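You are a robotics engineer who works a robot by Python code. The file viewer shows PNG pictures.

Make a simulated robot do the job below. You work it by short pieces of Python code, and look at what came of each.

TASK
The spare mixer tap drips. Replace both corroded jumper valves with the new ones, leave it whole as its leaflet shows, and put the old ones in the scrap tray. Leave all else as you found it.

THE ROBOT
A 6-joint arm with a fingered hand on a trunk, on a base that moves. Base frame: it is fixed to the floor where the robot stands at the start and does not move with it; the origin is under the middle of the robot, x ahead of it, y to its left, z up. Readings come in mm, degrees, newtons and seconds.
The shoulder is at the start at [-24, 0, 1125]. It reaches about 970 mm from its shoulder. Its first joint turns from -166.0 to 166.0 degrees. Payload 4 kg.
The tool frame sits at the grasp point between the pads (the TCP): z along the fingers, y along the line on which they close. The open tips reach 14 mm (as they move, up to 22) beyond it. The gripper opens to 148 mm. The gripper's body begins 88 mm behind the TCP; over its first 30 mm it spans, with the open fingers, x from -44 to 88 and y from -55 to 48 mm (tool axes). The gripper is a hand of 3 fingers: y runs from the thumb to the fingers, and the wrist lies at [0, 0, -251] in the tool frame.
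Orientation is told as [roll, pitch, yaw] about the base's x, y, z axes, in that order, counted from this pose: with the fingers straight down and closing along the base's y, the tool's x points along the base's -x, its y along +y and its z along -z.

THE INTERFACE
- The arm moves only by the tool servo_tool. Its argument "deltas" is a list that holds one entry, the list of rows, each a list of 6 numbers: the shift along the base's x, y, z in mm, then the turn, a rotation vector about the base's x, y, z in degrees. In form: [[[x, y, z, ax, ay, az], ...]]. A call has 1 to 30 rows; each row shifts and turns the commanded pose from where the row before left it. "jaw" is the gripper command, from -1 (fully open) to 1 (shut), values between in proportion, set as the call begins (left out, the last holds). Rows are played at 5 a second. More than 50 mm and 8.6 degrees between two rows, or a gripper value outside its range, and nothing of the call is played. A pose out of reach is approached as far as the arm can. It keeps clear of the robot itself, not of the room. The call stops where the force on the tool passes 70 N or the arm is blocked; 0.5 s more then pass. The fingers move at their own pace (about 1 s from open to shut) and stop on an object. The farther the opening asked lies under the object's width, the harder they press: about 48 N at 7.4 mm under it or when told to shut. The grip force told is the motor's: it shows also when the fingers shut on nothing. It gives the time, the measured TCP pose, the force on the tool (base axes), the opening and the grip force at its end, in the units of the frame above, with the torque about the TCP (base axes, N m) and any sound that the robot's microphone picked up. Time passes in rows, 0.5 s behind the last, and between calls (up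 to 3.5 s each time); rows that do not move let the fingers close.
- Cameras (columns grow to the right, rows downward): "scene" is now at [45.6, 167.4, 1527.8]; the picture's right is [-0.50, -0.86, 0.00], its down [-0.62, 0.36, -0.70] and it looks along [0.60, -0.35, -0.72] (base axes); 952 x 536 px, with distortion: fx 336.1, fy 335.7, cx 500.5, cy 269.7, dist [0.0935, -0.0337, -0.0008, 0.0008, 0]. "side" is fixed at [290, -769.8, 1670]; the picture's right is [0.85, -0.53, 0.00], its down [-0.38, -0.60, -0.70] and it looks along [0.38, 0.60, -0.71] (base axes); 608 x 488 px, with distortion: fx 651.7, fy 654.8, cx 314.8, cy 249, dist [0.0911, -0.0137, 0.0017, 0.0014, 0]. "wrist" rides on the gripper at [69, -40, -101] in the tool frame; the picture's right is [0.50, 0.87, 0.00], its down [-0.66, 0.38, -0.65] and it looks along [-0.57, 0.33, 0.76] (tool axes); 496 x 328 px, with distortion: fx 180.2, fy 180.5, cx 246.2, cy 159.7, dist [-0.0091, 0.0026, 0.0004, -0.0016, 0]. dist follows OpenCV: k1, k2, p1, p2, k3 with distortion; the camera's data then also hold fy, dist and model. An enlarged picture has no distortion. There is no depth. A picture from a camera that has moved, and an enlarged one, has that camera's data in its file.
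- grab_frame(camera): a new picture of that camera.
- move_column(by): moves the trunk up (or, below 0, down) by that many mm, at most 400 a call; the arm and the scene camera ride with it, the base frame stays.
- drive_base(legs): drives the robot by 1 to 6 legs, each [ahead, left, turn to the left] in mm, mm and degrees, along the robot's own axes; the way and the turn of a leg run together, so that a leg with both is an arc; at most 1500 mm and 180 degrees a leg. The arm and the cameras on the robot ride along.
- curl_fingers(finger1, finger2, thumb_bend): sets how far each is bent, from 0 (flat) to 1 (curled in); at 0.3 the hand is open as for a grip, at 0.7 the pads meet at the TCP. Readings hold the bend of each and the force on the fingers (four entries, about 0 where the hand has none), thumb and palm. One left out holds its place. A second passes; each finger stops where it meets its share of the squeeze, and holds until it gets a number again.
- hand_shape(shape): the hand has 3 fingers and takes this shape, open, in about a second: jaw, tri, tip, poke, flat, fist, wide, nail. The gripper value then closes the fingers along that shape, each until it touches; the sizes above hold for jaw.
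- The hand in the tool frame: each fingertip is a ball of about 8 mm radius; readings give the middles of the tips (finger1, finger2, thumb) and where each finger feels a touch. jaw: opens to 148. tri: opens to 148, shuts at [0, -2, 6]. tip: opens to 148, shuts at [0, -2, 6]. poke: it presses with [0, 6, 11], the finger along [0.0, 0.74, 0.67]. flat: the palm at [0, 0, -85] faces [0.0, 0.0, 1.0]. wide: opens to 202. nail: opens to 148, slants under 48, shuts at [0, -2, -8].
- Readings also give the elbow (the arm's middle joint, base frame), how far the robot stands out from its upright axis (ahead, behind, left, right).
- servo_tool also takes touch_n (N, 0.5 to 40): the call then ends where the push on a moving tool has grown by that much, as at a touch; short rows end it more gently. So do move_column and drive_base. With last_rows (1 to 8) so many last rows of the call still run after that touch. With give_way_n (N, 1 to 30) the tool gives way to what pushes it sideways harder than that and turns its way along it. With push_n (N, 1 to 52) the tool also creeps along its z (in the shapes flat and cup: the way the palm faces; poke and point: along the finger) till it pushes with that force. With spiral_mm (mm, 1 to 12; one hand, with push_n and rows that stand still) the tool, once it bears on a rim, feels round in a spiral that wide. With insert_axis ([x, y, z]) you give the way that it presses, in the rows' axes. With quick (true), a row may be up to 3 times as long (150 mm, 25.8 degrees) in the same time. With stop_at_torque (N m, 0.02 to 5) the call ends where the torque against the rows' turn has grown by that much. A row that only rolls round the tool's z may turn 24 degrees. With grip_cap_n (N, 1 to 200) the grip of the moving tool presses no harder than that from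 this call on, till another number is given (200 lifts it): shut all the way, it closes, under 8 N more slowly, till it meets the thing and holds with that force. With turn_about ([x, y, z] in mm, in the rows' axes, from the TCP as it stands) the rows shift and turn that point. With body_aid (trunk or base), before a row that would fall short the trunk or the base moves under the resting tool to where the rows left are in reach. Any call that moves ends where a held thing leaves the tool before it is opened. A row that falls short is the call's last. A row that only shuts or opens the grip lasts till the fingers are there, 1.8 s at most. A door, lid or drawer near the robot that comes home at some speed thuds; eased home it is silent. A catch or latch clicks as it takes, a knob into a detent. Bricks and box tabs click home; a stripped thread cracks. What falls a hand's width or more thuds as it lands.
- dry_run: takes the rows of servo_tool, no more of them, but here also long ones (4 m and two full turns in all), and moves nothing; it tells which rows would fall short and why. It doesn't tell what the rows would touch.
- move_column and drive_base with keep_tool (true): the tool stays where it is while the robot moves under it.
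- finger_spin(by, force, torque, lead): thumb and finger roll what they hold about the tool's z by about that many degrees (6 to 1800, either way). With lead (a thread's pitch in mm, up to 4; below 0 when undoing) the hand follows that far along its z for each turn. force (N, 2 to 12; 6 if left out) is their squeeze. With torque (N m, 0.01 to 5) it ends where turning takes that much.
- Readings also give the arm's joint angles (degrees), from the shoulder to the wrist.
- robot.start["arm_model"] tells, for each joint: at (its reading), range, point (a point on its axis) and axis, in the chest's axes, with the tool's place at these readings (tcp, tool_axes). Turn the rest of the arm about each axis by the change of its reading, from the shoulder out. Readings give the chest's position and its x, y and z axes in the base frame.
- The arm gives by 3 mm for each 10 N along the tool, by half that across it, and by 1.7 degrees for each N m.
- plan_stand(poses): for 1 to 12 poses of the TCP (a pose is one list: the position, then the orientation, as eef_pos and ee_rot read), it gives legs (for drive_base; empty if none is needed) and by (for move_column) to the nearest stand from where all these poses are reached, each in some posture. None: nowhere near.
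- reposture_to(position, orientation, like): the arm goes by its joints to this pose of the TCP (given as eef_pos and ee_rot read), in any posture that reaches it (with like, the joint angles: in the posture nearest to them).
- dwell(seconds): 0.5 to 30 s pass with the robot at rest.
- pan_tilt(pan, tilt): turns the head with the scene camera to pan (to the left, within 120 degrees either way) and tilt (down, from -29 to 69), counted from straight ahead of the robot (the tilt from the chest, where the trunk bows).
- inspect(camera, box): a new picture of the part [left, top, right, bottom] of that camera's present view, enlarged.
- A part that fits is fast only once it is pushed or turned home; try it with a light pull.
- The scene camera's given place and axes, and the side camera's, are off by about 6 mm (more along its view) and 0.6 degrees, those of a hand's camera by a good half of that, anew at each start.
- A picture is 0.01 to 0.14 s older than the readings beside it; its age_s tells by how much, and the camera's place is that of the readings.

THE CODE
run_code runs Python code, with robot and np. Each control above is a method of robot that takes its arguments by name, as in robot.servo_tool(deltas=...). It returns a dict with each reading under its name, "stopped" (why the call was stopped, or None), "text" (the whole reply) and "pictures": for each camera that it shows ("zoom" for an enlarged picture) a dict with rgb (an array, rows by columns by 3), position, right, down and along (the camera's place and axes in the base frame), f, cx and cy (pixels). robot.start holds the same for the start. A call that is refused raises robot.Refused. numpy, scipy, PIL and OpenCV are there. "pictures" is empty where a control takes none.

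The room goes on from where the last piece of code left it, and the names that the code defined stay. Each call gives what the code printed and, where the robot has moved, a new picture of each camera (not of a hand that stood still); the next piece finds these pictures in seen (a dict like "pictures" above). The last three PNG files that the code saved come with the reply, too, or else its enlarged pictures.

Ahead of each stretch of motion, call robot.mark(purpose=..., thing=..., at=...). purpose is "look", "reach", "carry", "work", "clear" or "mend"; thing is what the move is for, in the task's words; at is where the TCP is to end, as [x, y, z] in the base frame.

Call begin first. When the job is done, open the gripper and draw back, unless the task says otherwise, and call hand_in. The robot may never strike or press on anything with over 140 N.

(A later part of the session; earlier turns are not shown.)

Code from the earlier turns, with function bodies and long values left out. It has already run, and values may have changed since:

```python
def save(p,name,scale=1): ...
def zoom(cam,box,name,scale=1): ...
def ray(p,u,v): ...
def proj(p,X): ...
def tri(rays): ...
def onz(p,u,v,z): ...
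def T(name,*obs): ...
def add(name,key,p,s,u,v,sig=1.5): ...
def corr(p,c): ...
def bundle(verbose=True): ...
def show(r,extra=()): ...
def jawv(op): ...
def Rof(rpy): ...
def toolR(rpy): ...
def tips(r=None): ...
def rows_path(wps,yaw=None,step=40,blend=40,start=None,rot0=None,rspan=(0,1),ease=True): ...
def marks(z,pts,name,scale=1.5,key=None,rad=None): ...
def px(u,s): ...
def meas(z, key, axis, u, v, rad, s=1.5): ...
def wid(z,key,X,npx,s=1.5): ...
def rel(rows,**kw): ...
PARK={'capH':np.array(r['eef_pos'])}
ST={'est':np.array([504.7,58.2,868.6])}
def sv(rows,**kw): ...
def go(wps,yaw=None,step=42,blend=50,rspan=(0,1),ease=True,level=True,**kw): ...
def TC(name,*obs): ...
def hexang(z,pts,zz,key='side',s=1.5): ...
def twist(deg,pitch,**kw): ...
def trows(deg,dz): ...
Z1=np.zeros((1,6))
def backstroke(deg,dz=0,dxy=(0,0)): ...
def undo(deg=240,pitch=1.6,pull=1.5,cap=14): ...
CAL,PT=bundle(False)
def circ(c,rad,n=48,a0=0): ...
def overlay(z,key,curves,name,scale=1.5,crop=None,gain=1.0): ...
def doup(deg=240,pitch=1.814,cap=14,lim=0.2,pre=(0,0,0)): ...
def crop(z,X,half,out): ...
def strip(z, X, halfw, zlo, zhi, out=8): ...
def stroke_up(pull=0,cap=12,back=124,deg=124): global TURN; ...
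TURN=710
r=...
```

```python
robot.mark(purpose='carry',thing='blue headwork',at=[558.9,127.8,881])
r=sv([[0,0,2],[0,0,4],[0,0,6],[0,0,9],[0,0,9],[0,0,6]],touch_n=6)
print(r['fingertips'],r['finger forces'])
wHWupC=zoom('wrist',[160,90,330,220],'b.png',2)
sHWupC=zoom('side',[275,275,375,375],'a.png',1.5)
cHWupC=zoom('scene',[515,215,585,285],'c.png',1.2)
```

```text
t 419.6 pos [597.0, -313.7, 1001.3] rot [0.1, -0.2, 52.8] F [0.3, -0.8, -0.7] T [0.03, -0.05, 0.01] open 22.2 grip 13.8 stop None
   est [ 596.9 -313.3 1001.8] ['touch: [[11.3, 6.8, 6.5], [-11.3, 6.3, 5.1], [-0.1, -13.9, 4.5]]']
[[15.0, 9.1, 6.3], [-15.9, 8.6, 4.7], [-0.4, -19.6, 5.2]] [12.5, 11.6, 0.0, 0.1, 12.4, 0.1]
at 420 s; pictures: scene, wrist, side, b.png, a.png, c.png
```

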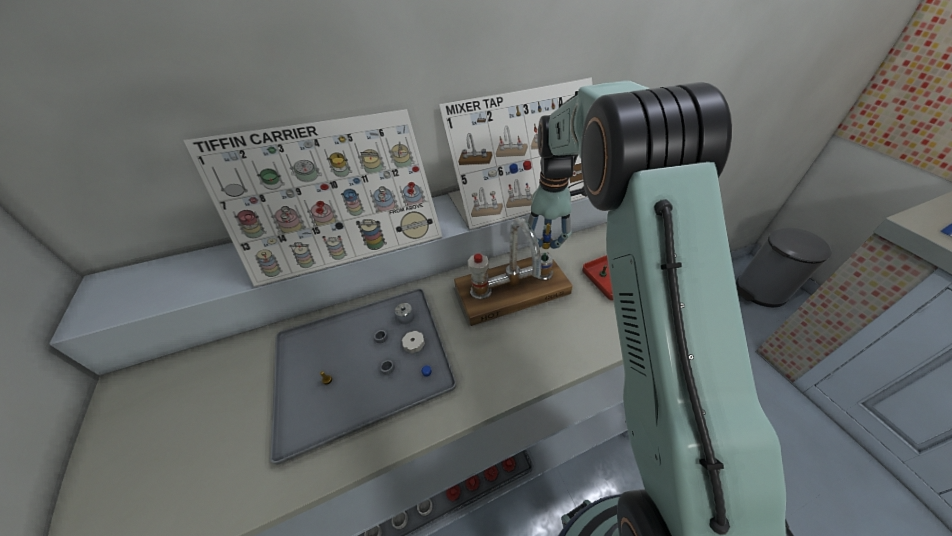

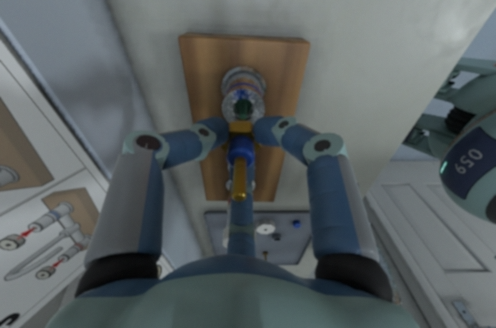

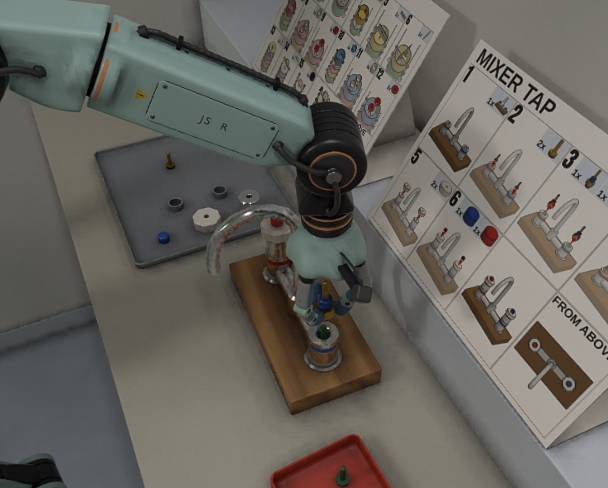

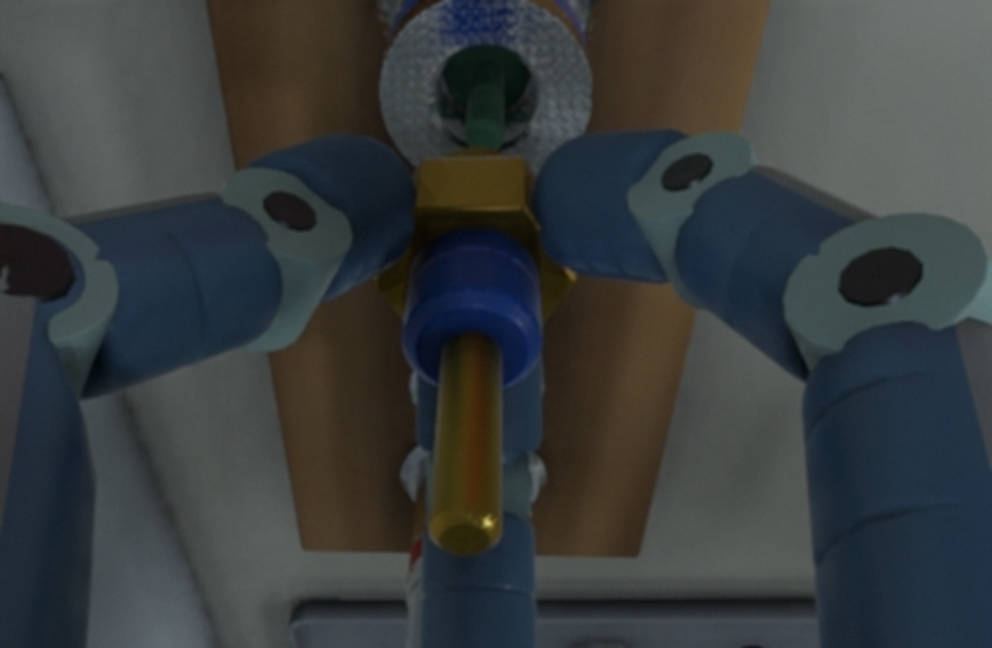

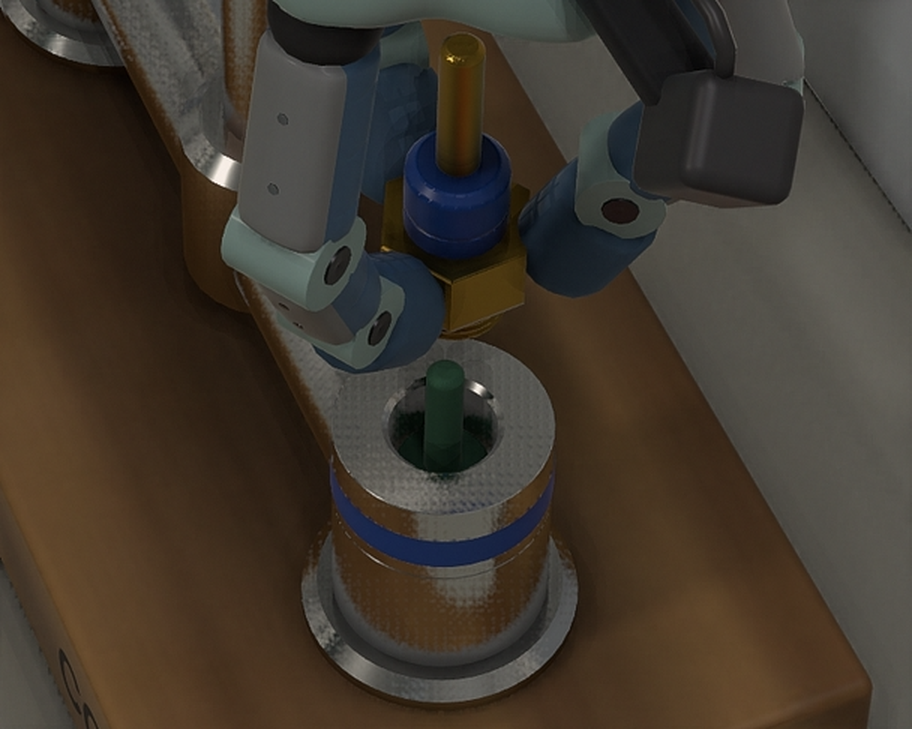

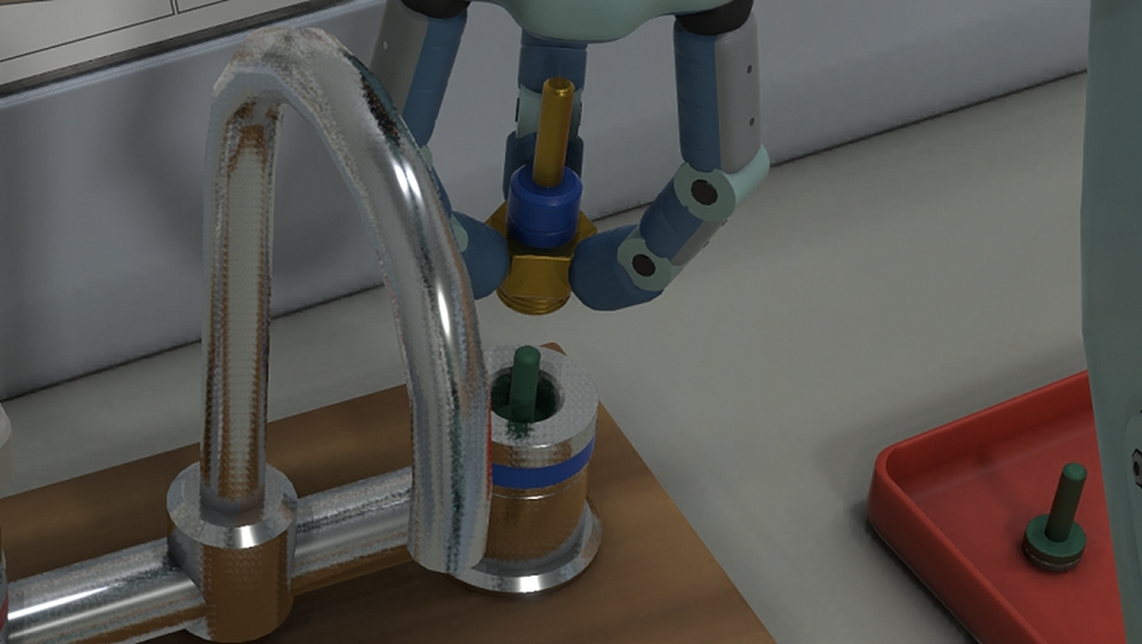

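```python
robot.mark(purpose='carry',thing='blue headwork',at=[559.3,128.2,881])
r=go([[596.9,-313.3,1170],[580,-90,1170],[559.3,128.2,1010],[559.3,128.2,896]],yaw=-62,blend=60,step=45,rspan=(0.05,0.9))
print(r['fingertips'],r['finger forces'])
wRingC=zoom('wrist',[160,90,330,220],'b.png',2)
sRingC=zoom('side',[146,170,206,220],'a.png',1.5)
cRingC=zoom('scene',[357,337,417,387],'c.png',1.2)
```

```text
t 423.7 pos [558.5, 127.0, 897.1] rot [-0.2, -0.2, -62.1] F [-0.1, -0.5, -0.4] T [-0.02, -0.01, 0.0] open 22.6 grip 14.1 stop None
   est [559.1 127.8 896.3] ['touch: [[11.1, 6.0, 6.2], [-10.5, 6.3, 5.3], [0.4, -13.3, 4.8]]']
[[15.0, 9.1, 6.3], [-15.9, 8.6, 4.7], [-0.4, -19.6, 5.2]] [12.3, 11.7, 0.0, 0.0, 12.3, 0.0]
at 424 s; pictures: scene, wrist, side, b.png, a.png, c.png
```

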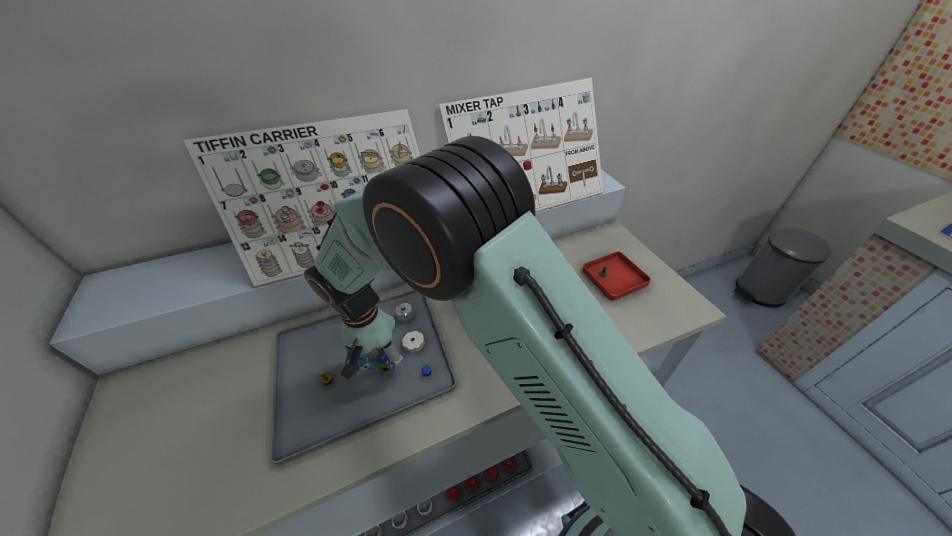

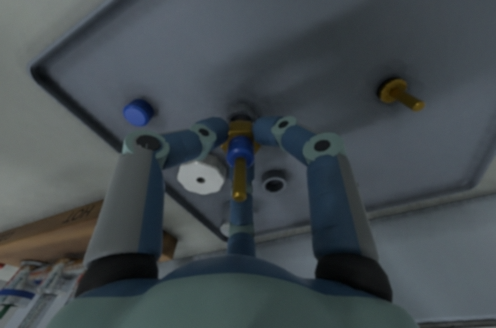

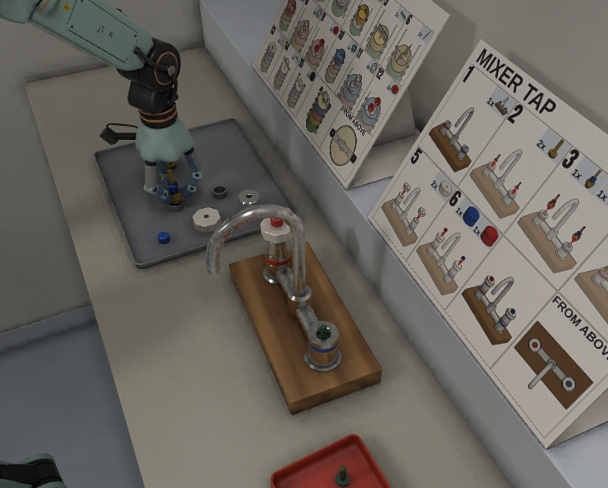

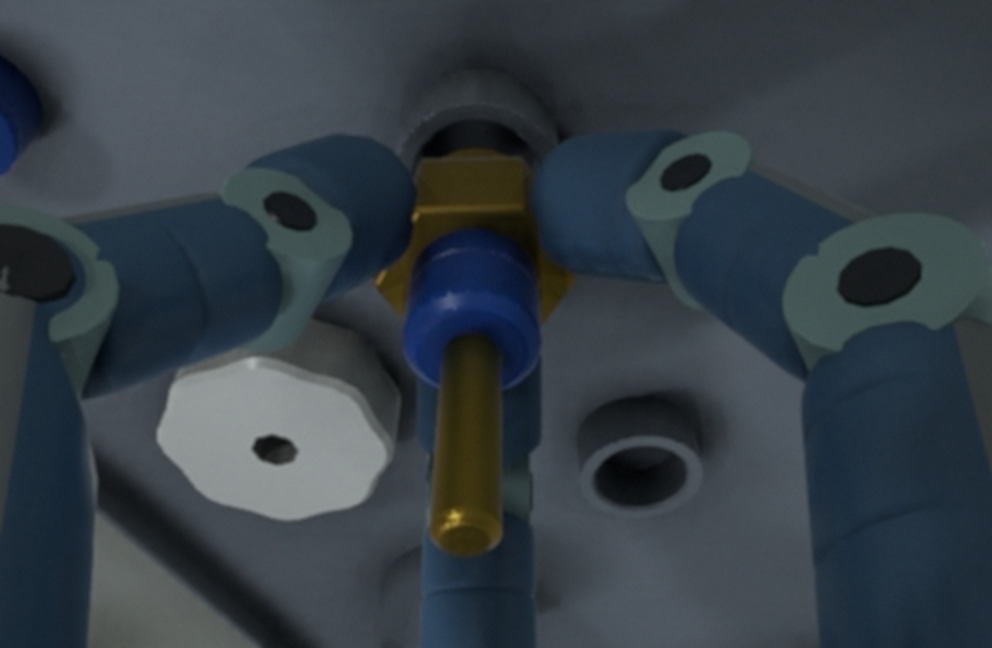

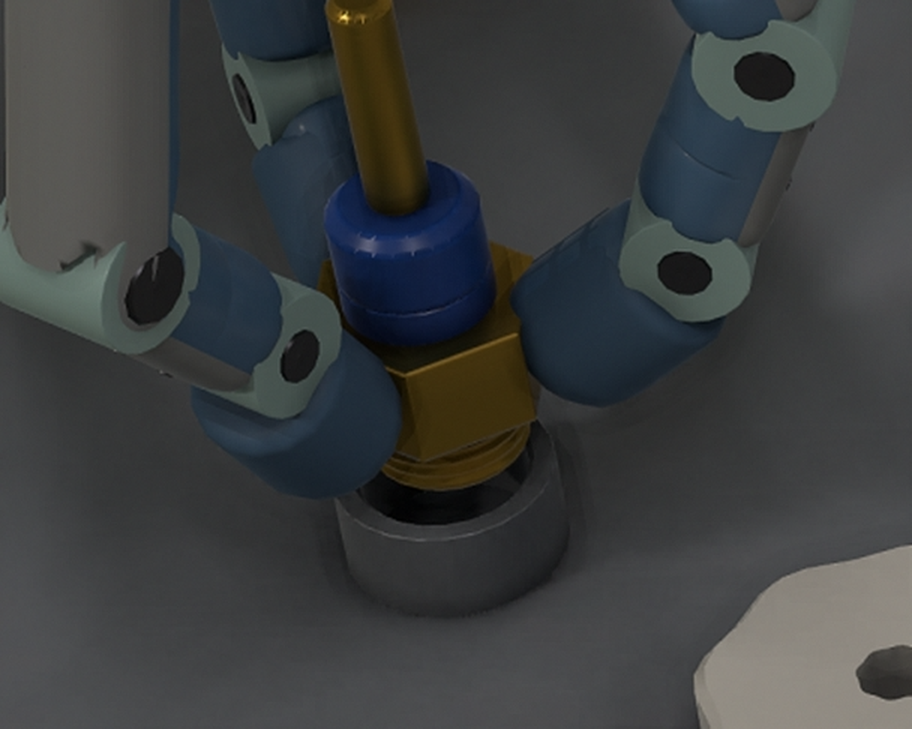

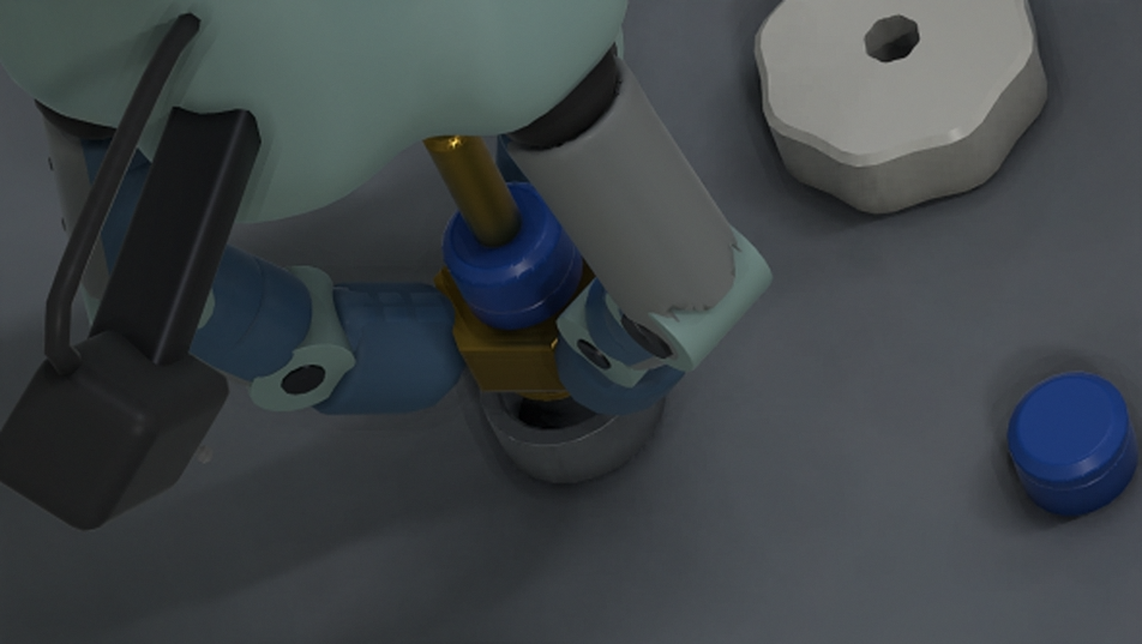

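```python
robot.mark(purpose='carry',thing='blue headwork',at=[558,129,880.5])
r=sv([[-1.1,1.2,-2.5],[0,0,-3.5],[0,0,-4],[0,0,-3],[0,0,-1.5],[0,0,-1],[0,0,-1],[0,0,-0.7],[0,0,0]],touch_n=3.5)
print(r['fingertips'],r['finger forces'])
b=zoom('wrist',[160,90,330,220],'b.png',2)
a=zoom('side',[146,170,206,220],'a.png',1.5)
```

```text
t 425.7 pos [559.6, 130.1, 880.5] rot [-0.1, -0.1, -62.1] F [0.1, 1.1, 1.5] T [-0.01, 0.0, 0.03] open 23.1 grip 13.7 stop stopped in row 8: the force on the tool changed by as much as was asked; the commanded pose now lies on the row's line, as far along as the tool got
   est [559.6 130.1 880.5] ['touch: [[11.9, 5.3, 6.1], [-11.5, 6.5, 4.4], [-0.5, -14.4, 5.9]]']
[[15.0, 9.1, 6.3], [-15.9, 8.6, 4.7], [-0.4, -19.6, 5.2]] [12.7, 12.4, 0.0, 0.0, 13.7, 0.1]
at 426 s; pictures: scene, wrist, side, b.png, a.png
```

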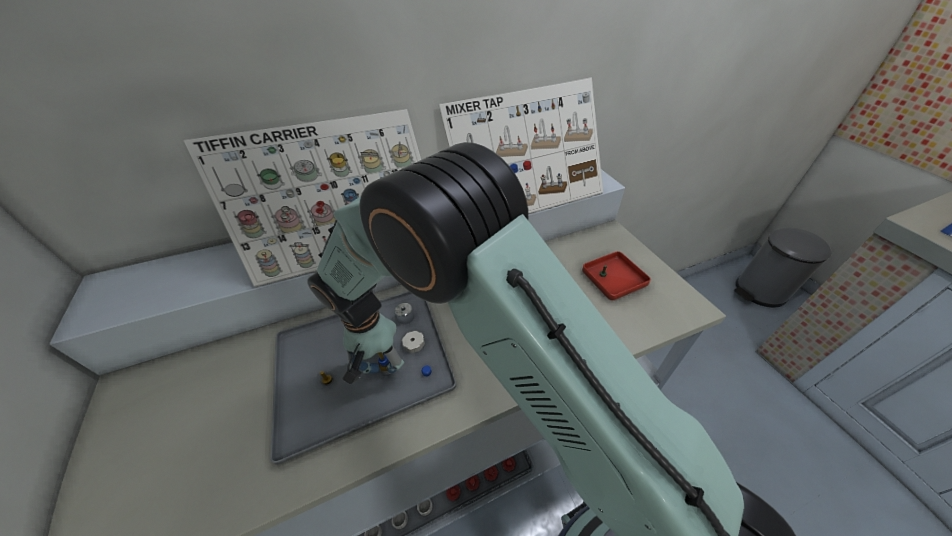

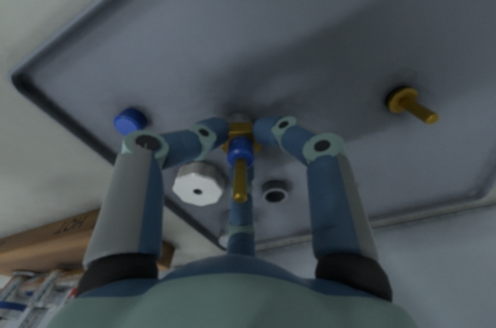

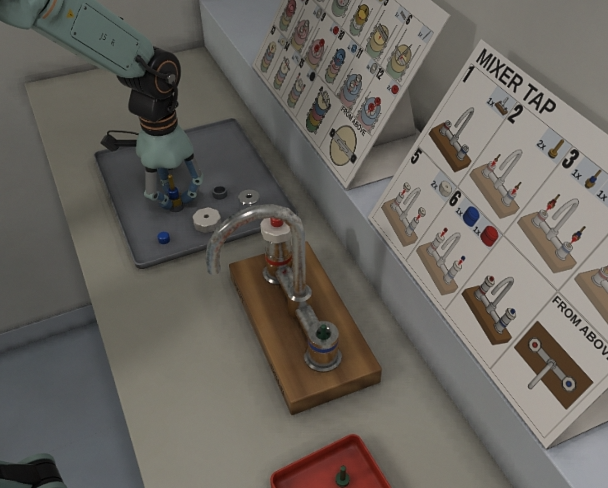

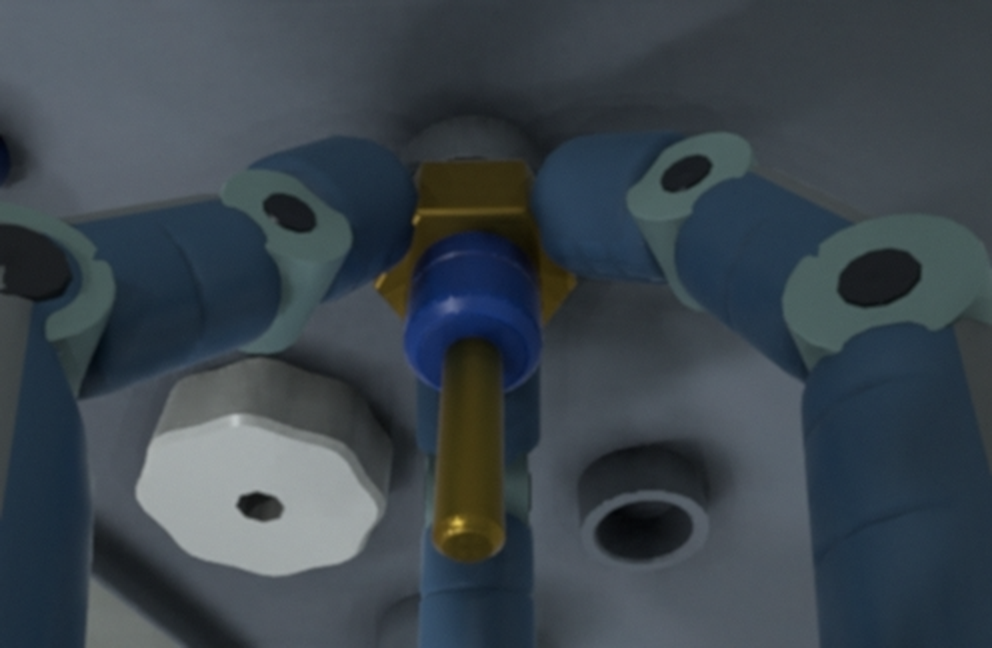

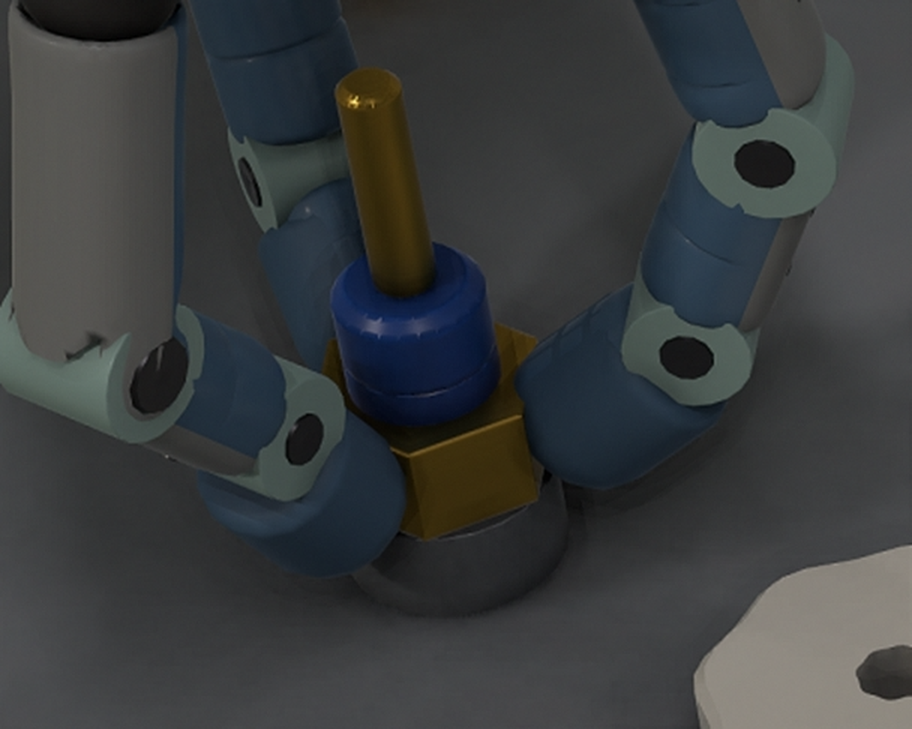

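```python
ST['est']=np.array([558.5,129.3,880.5]); PARK['hwC']=ST['est'].copy()
V=TC('old stem top',('side',sHWupC,1.5,445,369),('scene',cHWupC,1.2,527,353))
print(onz(corr(sHWupC,CAL['side']),px(445,1.5),px(369,1.5),955.3), onz(corr(sHWupC,CAL['side']),px(443.5,1.5),px(424,1.5),940.5))
robot.mark(purpose='clear',thing='blue headwork',at=[558.5,129.3,916])
r=sv([[0,0,0],[0,0,3],[0,0,12],[0,0,20]],op=36)
robot.mark(purpose='reach',thing='corroded cold jumper valve',at=[597,-313.8,955.7])
r=go([[558.5,129.3,1030],[585,-90,1160],[597,-313.8,1160],[597,-313.8,974]],blend=60,step=45,op=28)
b=zoom('wrist',[160,90,330,220],'b.png',2)
a=zoom('side',[275,275,375,375],'a.png',1.5)
print(r['fingertips'])
```

```text
old stem top [ 597.7 -312.8  954.6] [0.4 0.4]
[ 597.9 -313.   955.3] [ 597.  -314.3  940.5]
t 427.6 pos [557.6, 128.1, 917.9] rot [-0.1, -0.2, -62.1] F [0.0, -0.1, 0.4] T [0.0, 0.0, 0.02] open 36.0 grip 0.0 stop None
   est [558.2 128.9 916.2] []
t 431.7 pos [598.5, -313.3, 973.2] rot [0.1, -0.2, -61.9] F [0.6, -0.2, 0.4] T [0.01, 0.0, -0.02] open 27.7 grip 0.0 stop None
   est [ 597.5 -313.7  973.8] []
[[20.0, 11.0, 5.6], [-19.1, 11.0, 5.8], [0.3, -21.0, 6.6]]
at 432 s; pictures: scene, wrist, side, b.png, a.png
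```

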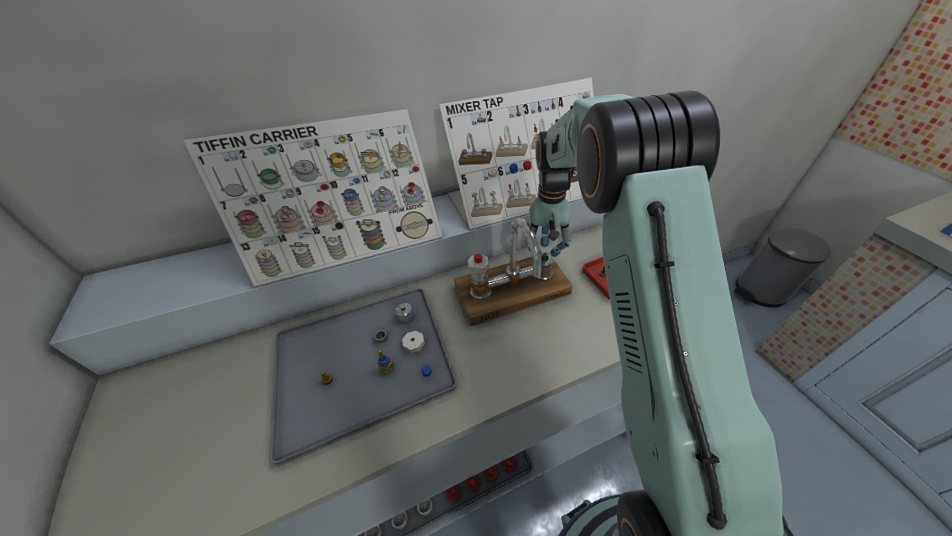

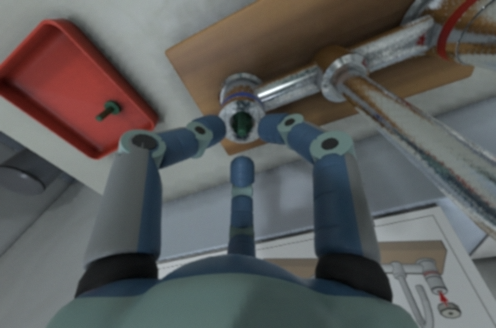

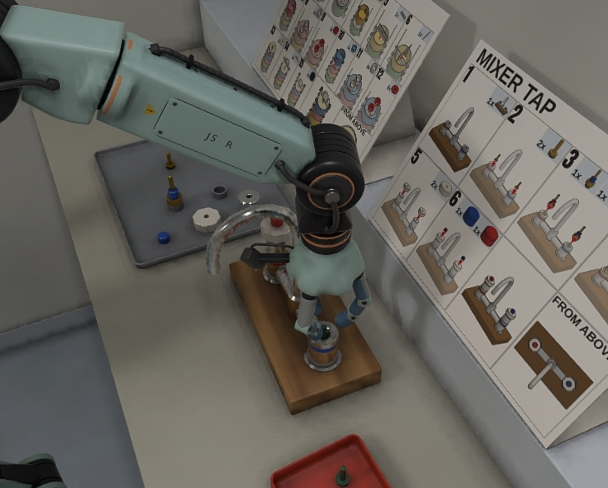

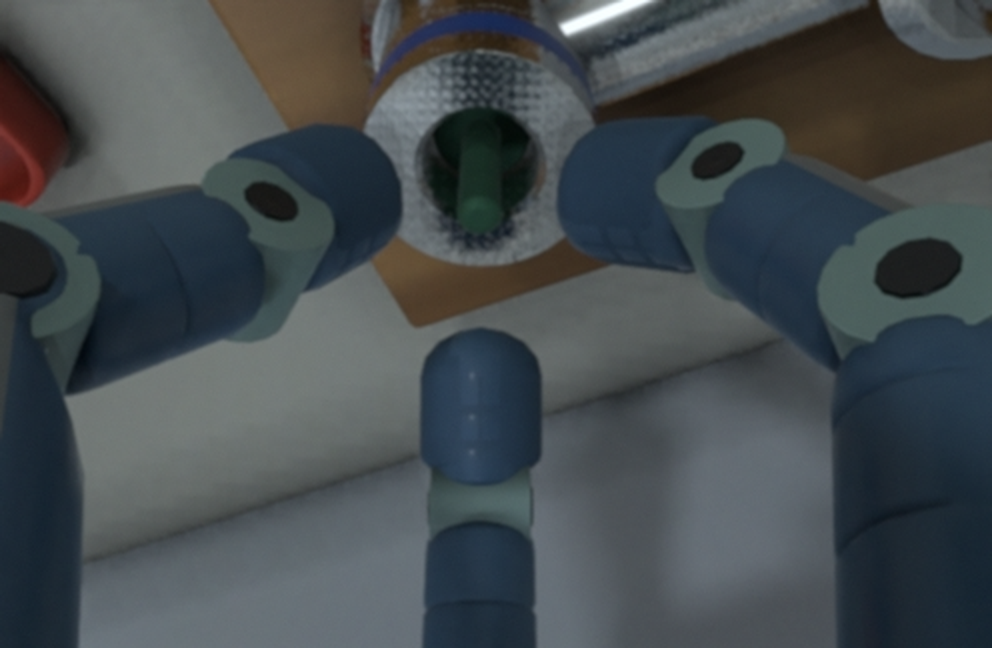

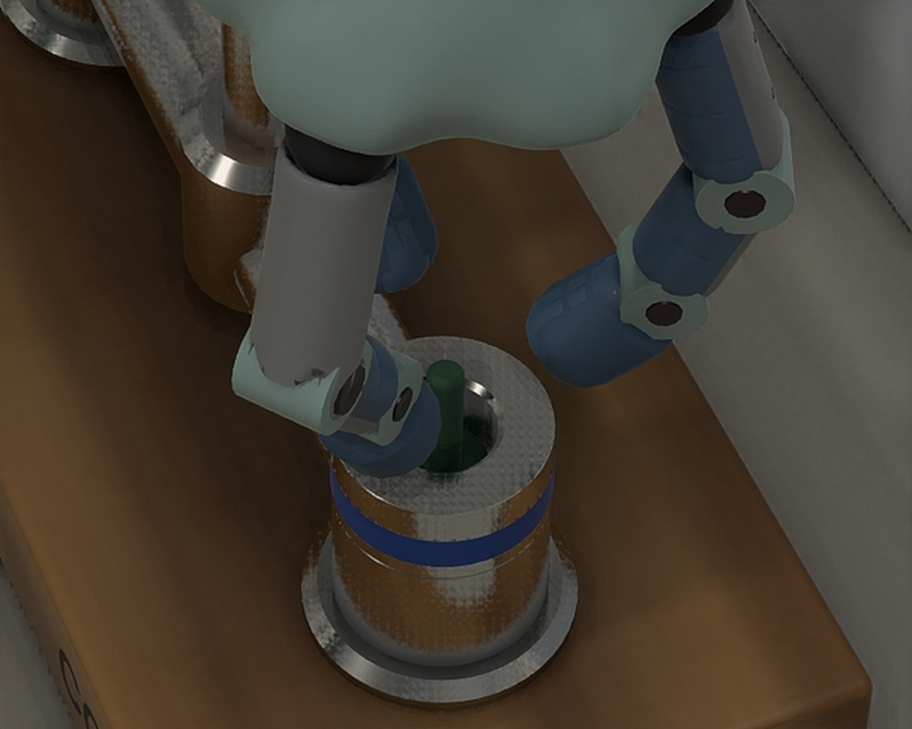

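```python
robot.mark(purpose='reach',thing='corroded cold jumper valve',at=[597.3,-313.7,955.7])
r=sv([[-0.2,0,-5],[0,0,-8],[0,0,-3.8],[0,0,-1.3]],op=18)
r=sv([[0,0,0]]*6,jaw=1,grip_cap_n=8)
print(r['fingertips'],r['finger forces'])
wOldCg=zoom('wrist',[160,90,330,220],'c.png',2)
if min(r['finger forces'][0],r['finger forces'][1],r['finger forces'][4])>1.5:
    robot.mark(purpose='carry',thing='corroded cold jumper valve',at=[490,-505,888])
    r=sv([[0,0,2],[0,0,4],[0,0,7],[0,0,8],[0,0,6]],touch_n=5)
    print(r['fingertips'],r['finger forces'])
wOldCup=zoom('wrist',[160,90,330,220],'b.png',2)
sOldCup=zoom('side',[275,275,375,375],'a.png',1.5)
```

```text
t 432.9 pos [597.3, -314.4, 955.6] rot [0.2, -0.3, -61.9] F [-0.7, 0.0, 0.1] T [-0.01, 0.03, -0.05] open 17.0 grip 0.2 stop None
   est [ 597.3 -313.9  955.6] []
t 435.0 pos [597.2, -314.4, 955.8] rot [0.2, -0.3, -61.9] F [1.0, 0.5, 0.4] T [0.0, 0.02, 0.01] open 1.8 grip 7.8 stop None
   est [ 597.2 -314.   955.7] ['mean force: [-0.07, -0.05, 0.24]', 'touch: [[2.7, 1.6, 5.6], [-4.6, 2.8, 6.6], [0.9, -3.3, 6.1]]']
[[8.5, 5.5, 5.7], [-8.5, 4.8, 6.2], [0.5, -8.6, 6.3]] [7.6, 7.7, 0.0, 0.1, 7.8, 0.1]
t 436.6 pos [597.2, -313.1, 984.2] rot [0.1, -0.5, -62.1] F [-0.1, -0.5, -0.2] T [0.02, 0.0, -0.02] open 1.8 grip 8.0 stop None
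   est [ 597.2 -313.8  983.1] ['touch: [[3.1, 1.9, 6.5], [-3.6, 1.8, 6.5], [0.1, -2.6, 6.2]]']
[[8.5, 5.5, 5.7], [-8.5, 4.8, 6.2], [0.5, -8.6, 6.3]] [7.6, 7.7, 0.2, 0.1, 7.8, 0.0]
at 437 s; pictures: scene, wrist, side, c.png, b.png, a.png
```

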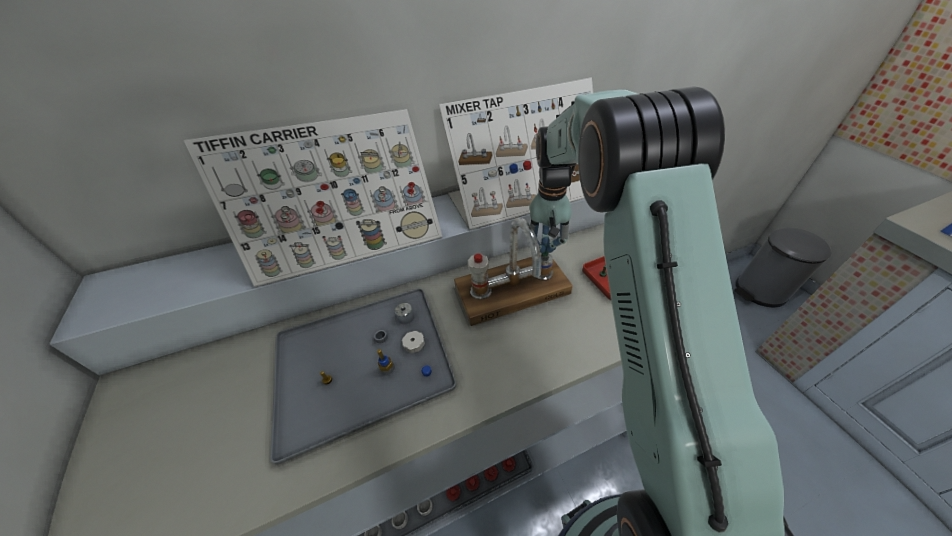

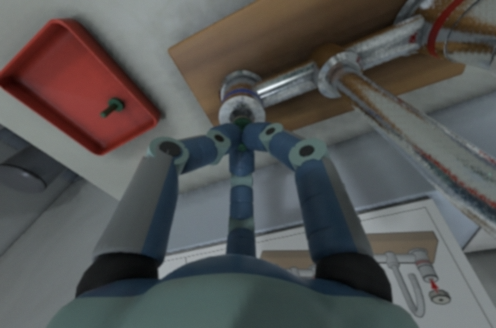

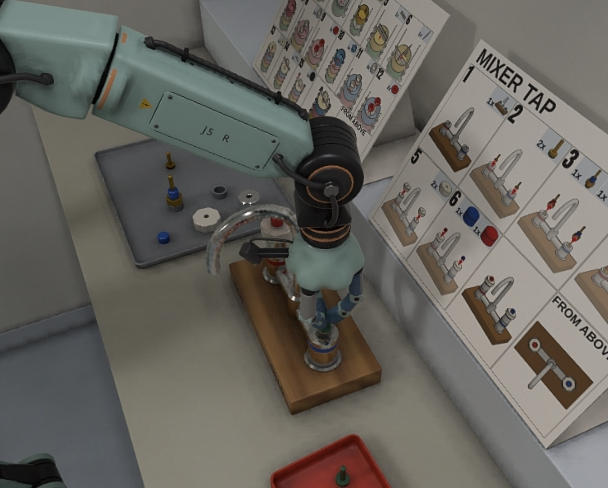

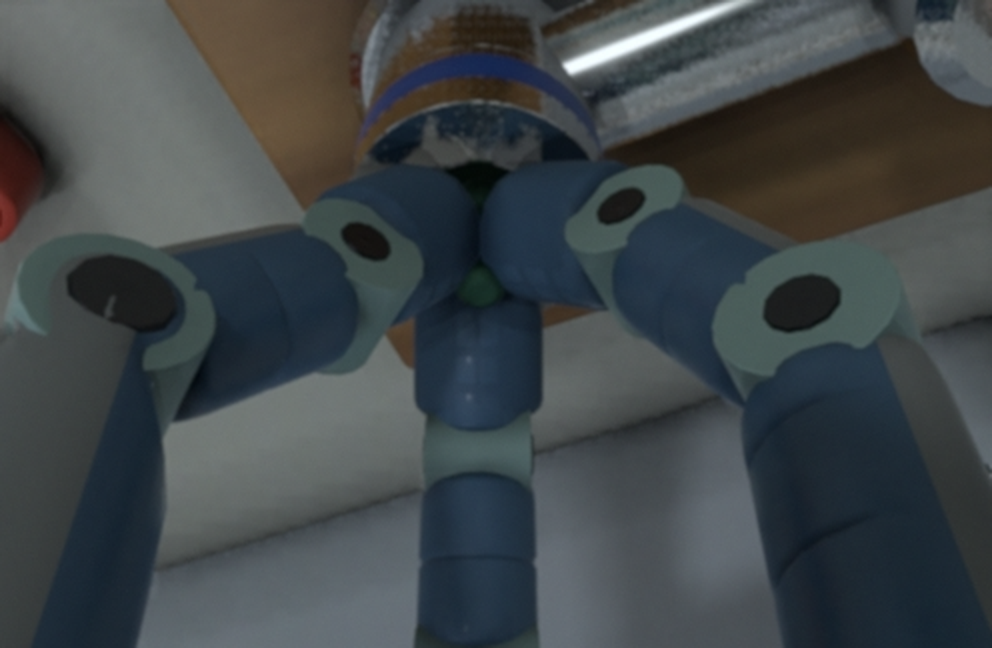

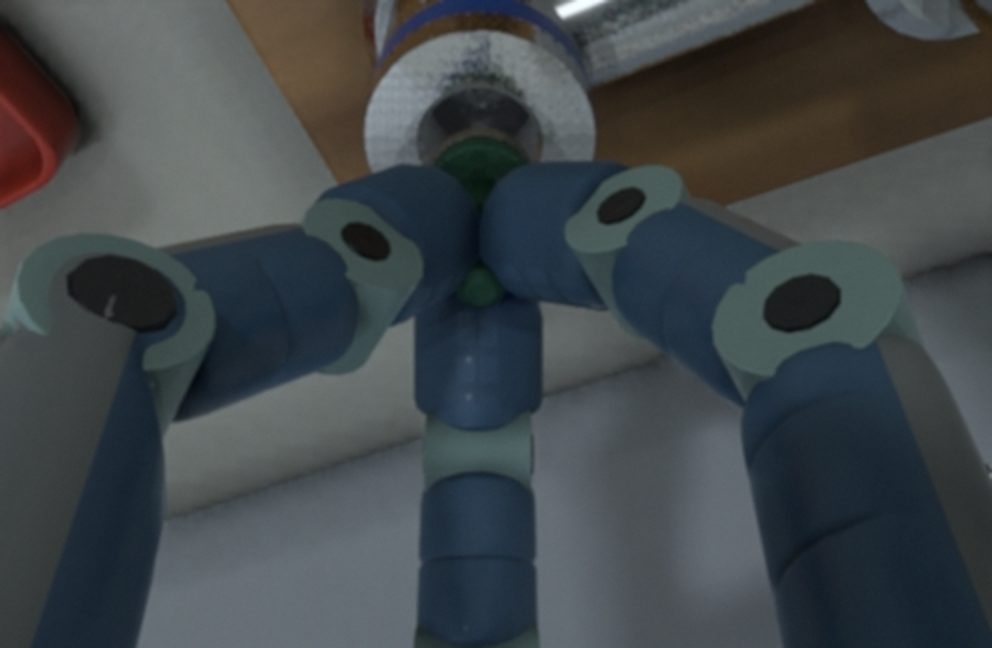

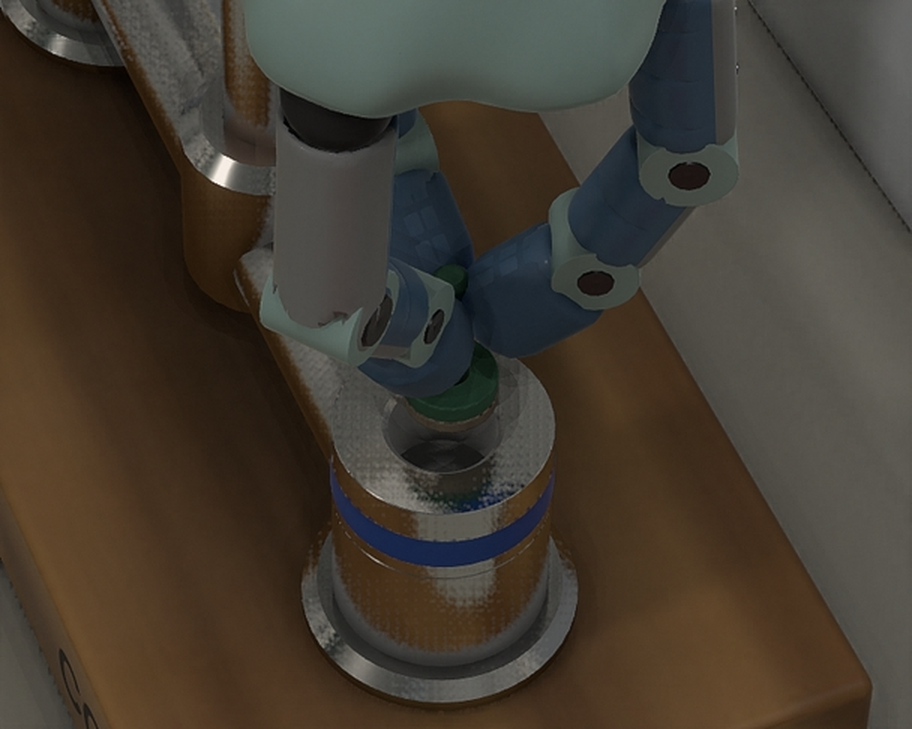

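```python
robot.mark(purpose='carry',thing='corroded cold jumper valve',at=[492,-503,888])
r=go([[597,-314,1002],[540,-420,1000],[492,-503,950],[492,-503,894]],blend=35,step=40)
r=sv([[0,0,-2],[0,0,-1.5],[0,0,-1.2],[0,0,-1],[0,0,-0.7],[0,0,0]],touch_n=2.5)
print(r['fingertips'],r['finger forces'])
b=zoom('wrist',[160,90,330,220],'b.png',2)
a=zoom('scene',[570,230,660,310],'a.png',1.2)
```

```text
t 438.8 pos [492.0, -504.1, 893.7] rot [0.1, 0.3, -62.0] F [-0.6, -0.5, 0.0] T [-0.05, 0.0, 0.02] open 1.7 grip 8.1 stop None
   est [ 492.  -503.3  893.9] ['touch: [[3.5, 2.2, 5.7], [-3.7, 2.0, 5.6], [-0.4, -3.0, 6.7]]']
t 440.1 pos [491.5, -503.1, 889.3] rot [0.1, 0.2, -62.0] F [-0.1, -0.6, 1.8] T [0.01, -0.03, 0.05] open 1.8 grip 8.3 stop None
   est [ 491.9 -503.3  888. ] ['touch: [[3.5, 2.2, 5.7], [-3.6, 1.5, 6.6], [0.1, -3.1, 6.2]]']
[[8.5, 5.5, 5.7], [-8.5, 4.8, 6.2], [0.5, -8.6, 6.3]] [7.8, 7.5, 0.1, 0.0, 8.0, 0.1]
at 440 s; pictures: scene, wrist, side, b.png, a.png
```

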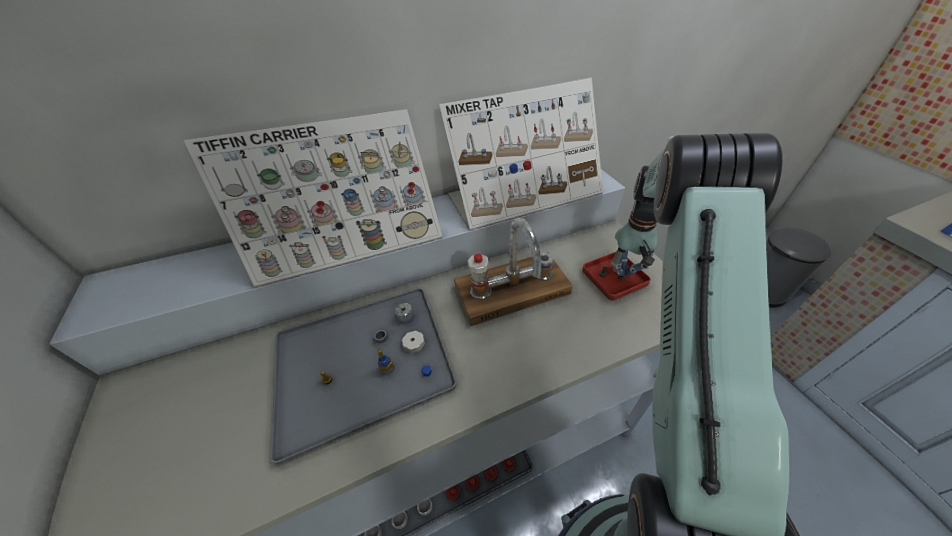

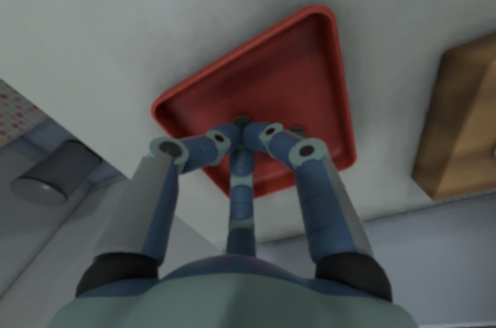

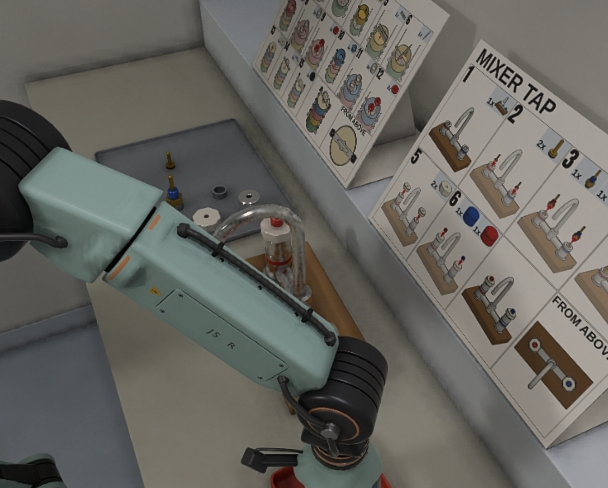

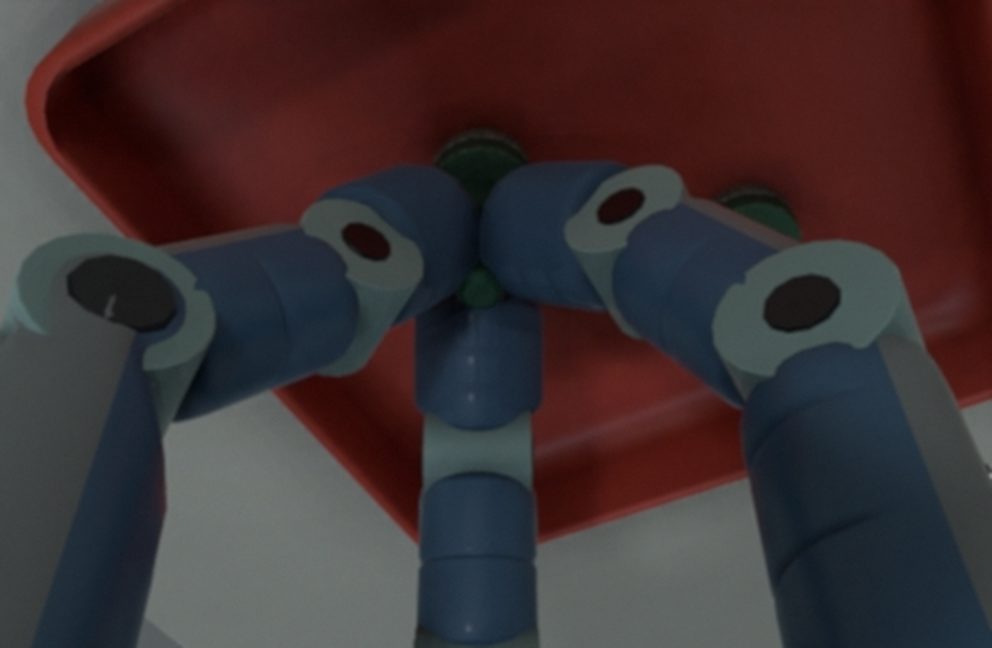

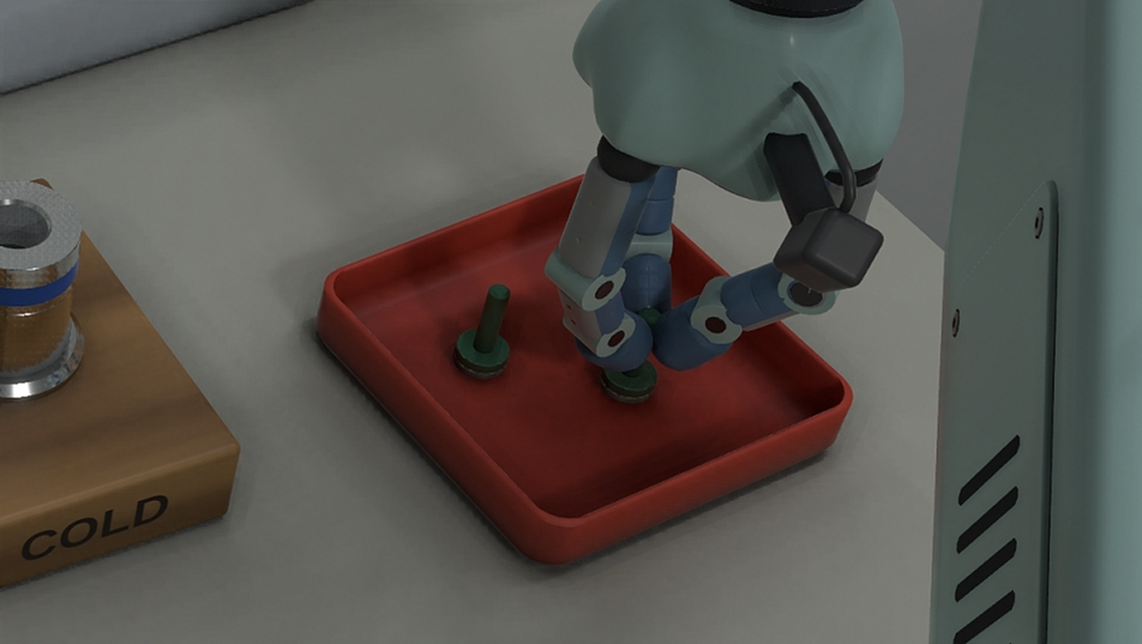

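```python
robot.mark(purpose='clear',thing='corroded cold jumper valve',at=[492,-503,923])
r=sv([[0,0,0],[0,0,3],[0,0,12],[0,0,20]],op=22)
robot.mark(purpose='reach',thing='new jumper valve',at=[597.7,241.7,888.7])
r=go([[492,-503,1010],[520,-335,1162],[560,-80,1162],[597.7,241.7,1010],[597.7,241.7,907]],blend=70,step=47,op=27)
b=zoom('wrist',[160,90,330,220],'b.png',2)
a=zoom('side',[140,130,200,180],'a.png',1.5)
print(r['fingertips'])
```

```text
t 442.0 pos [492.0, -502.4, 924.4] rot [0.1, 0.2, -62.1] F [0.2, -0.1, 0.0] T [-0.01, 0.03, 0.01] open 22.4 grip 0.1 stop None
   est [ 491.9 -503.   923.5] []
t 447.0 pos [596.8, 243.0, 905.4] rot [0.0, 0.2, -62.1] F [0.1, 0.5, 1.2] T [0.01, 0.01, 0.0] open 26.5 grip 0.1 stop None
   est [597.4 242.1 906.5] []
[[17.8, 11.2, 6.2], [-18.1, 11.7, 6.2], [0.3, -21.0, 5.5]]
at 447 s; pictures: scene, wrist, side, b.png, a.png
```

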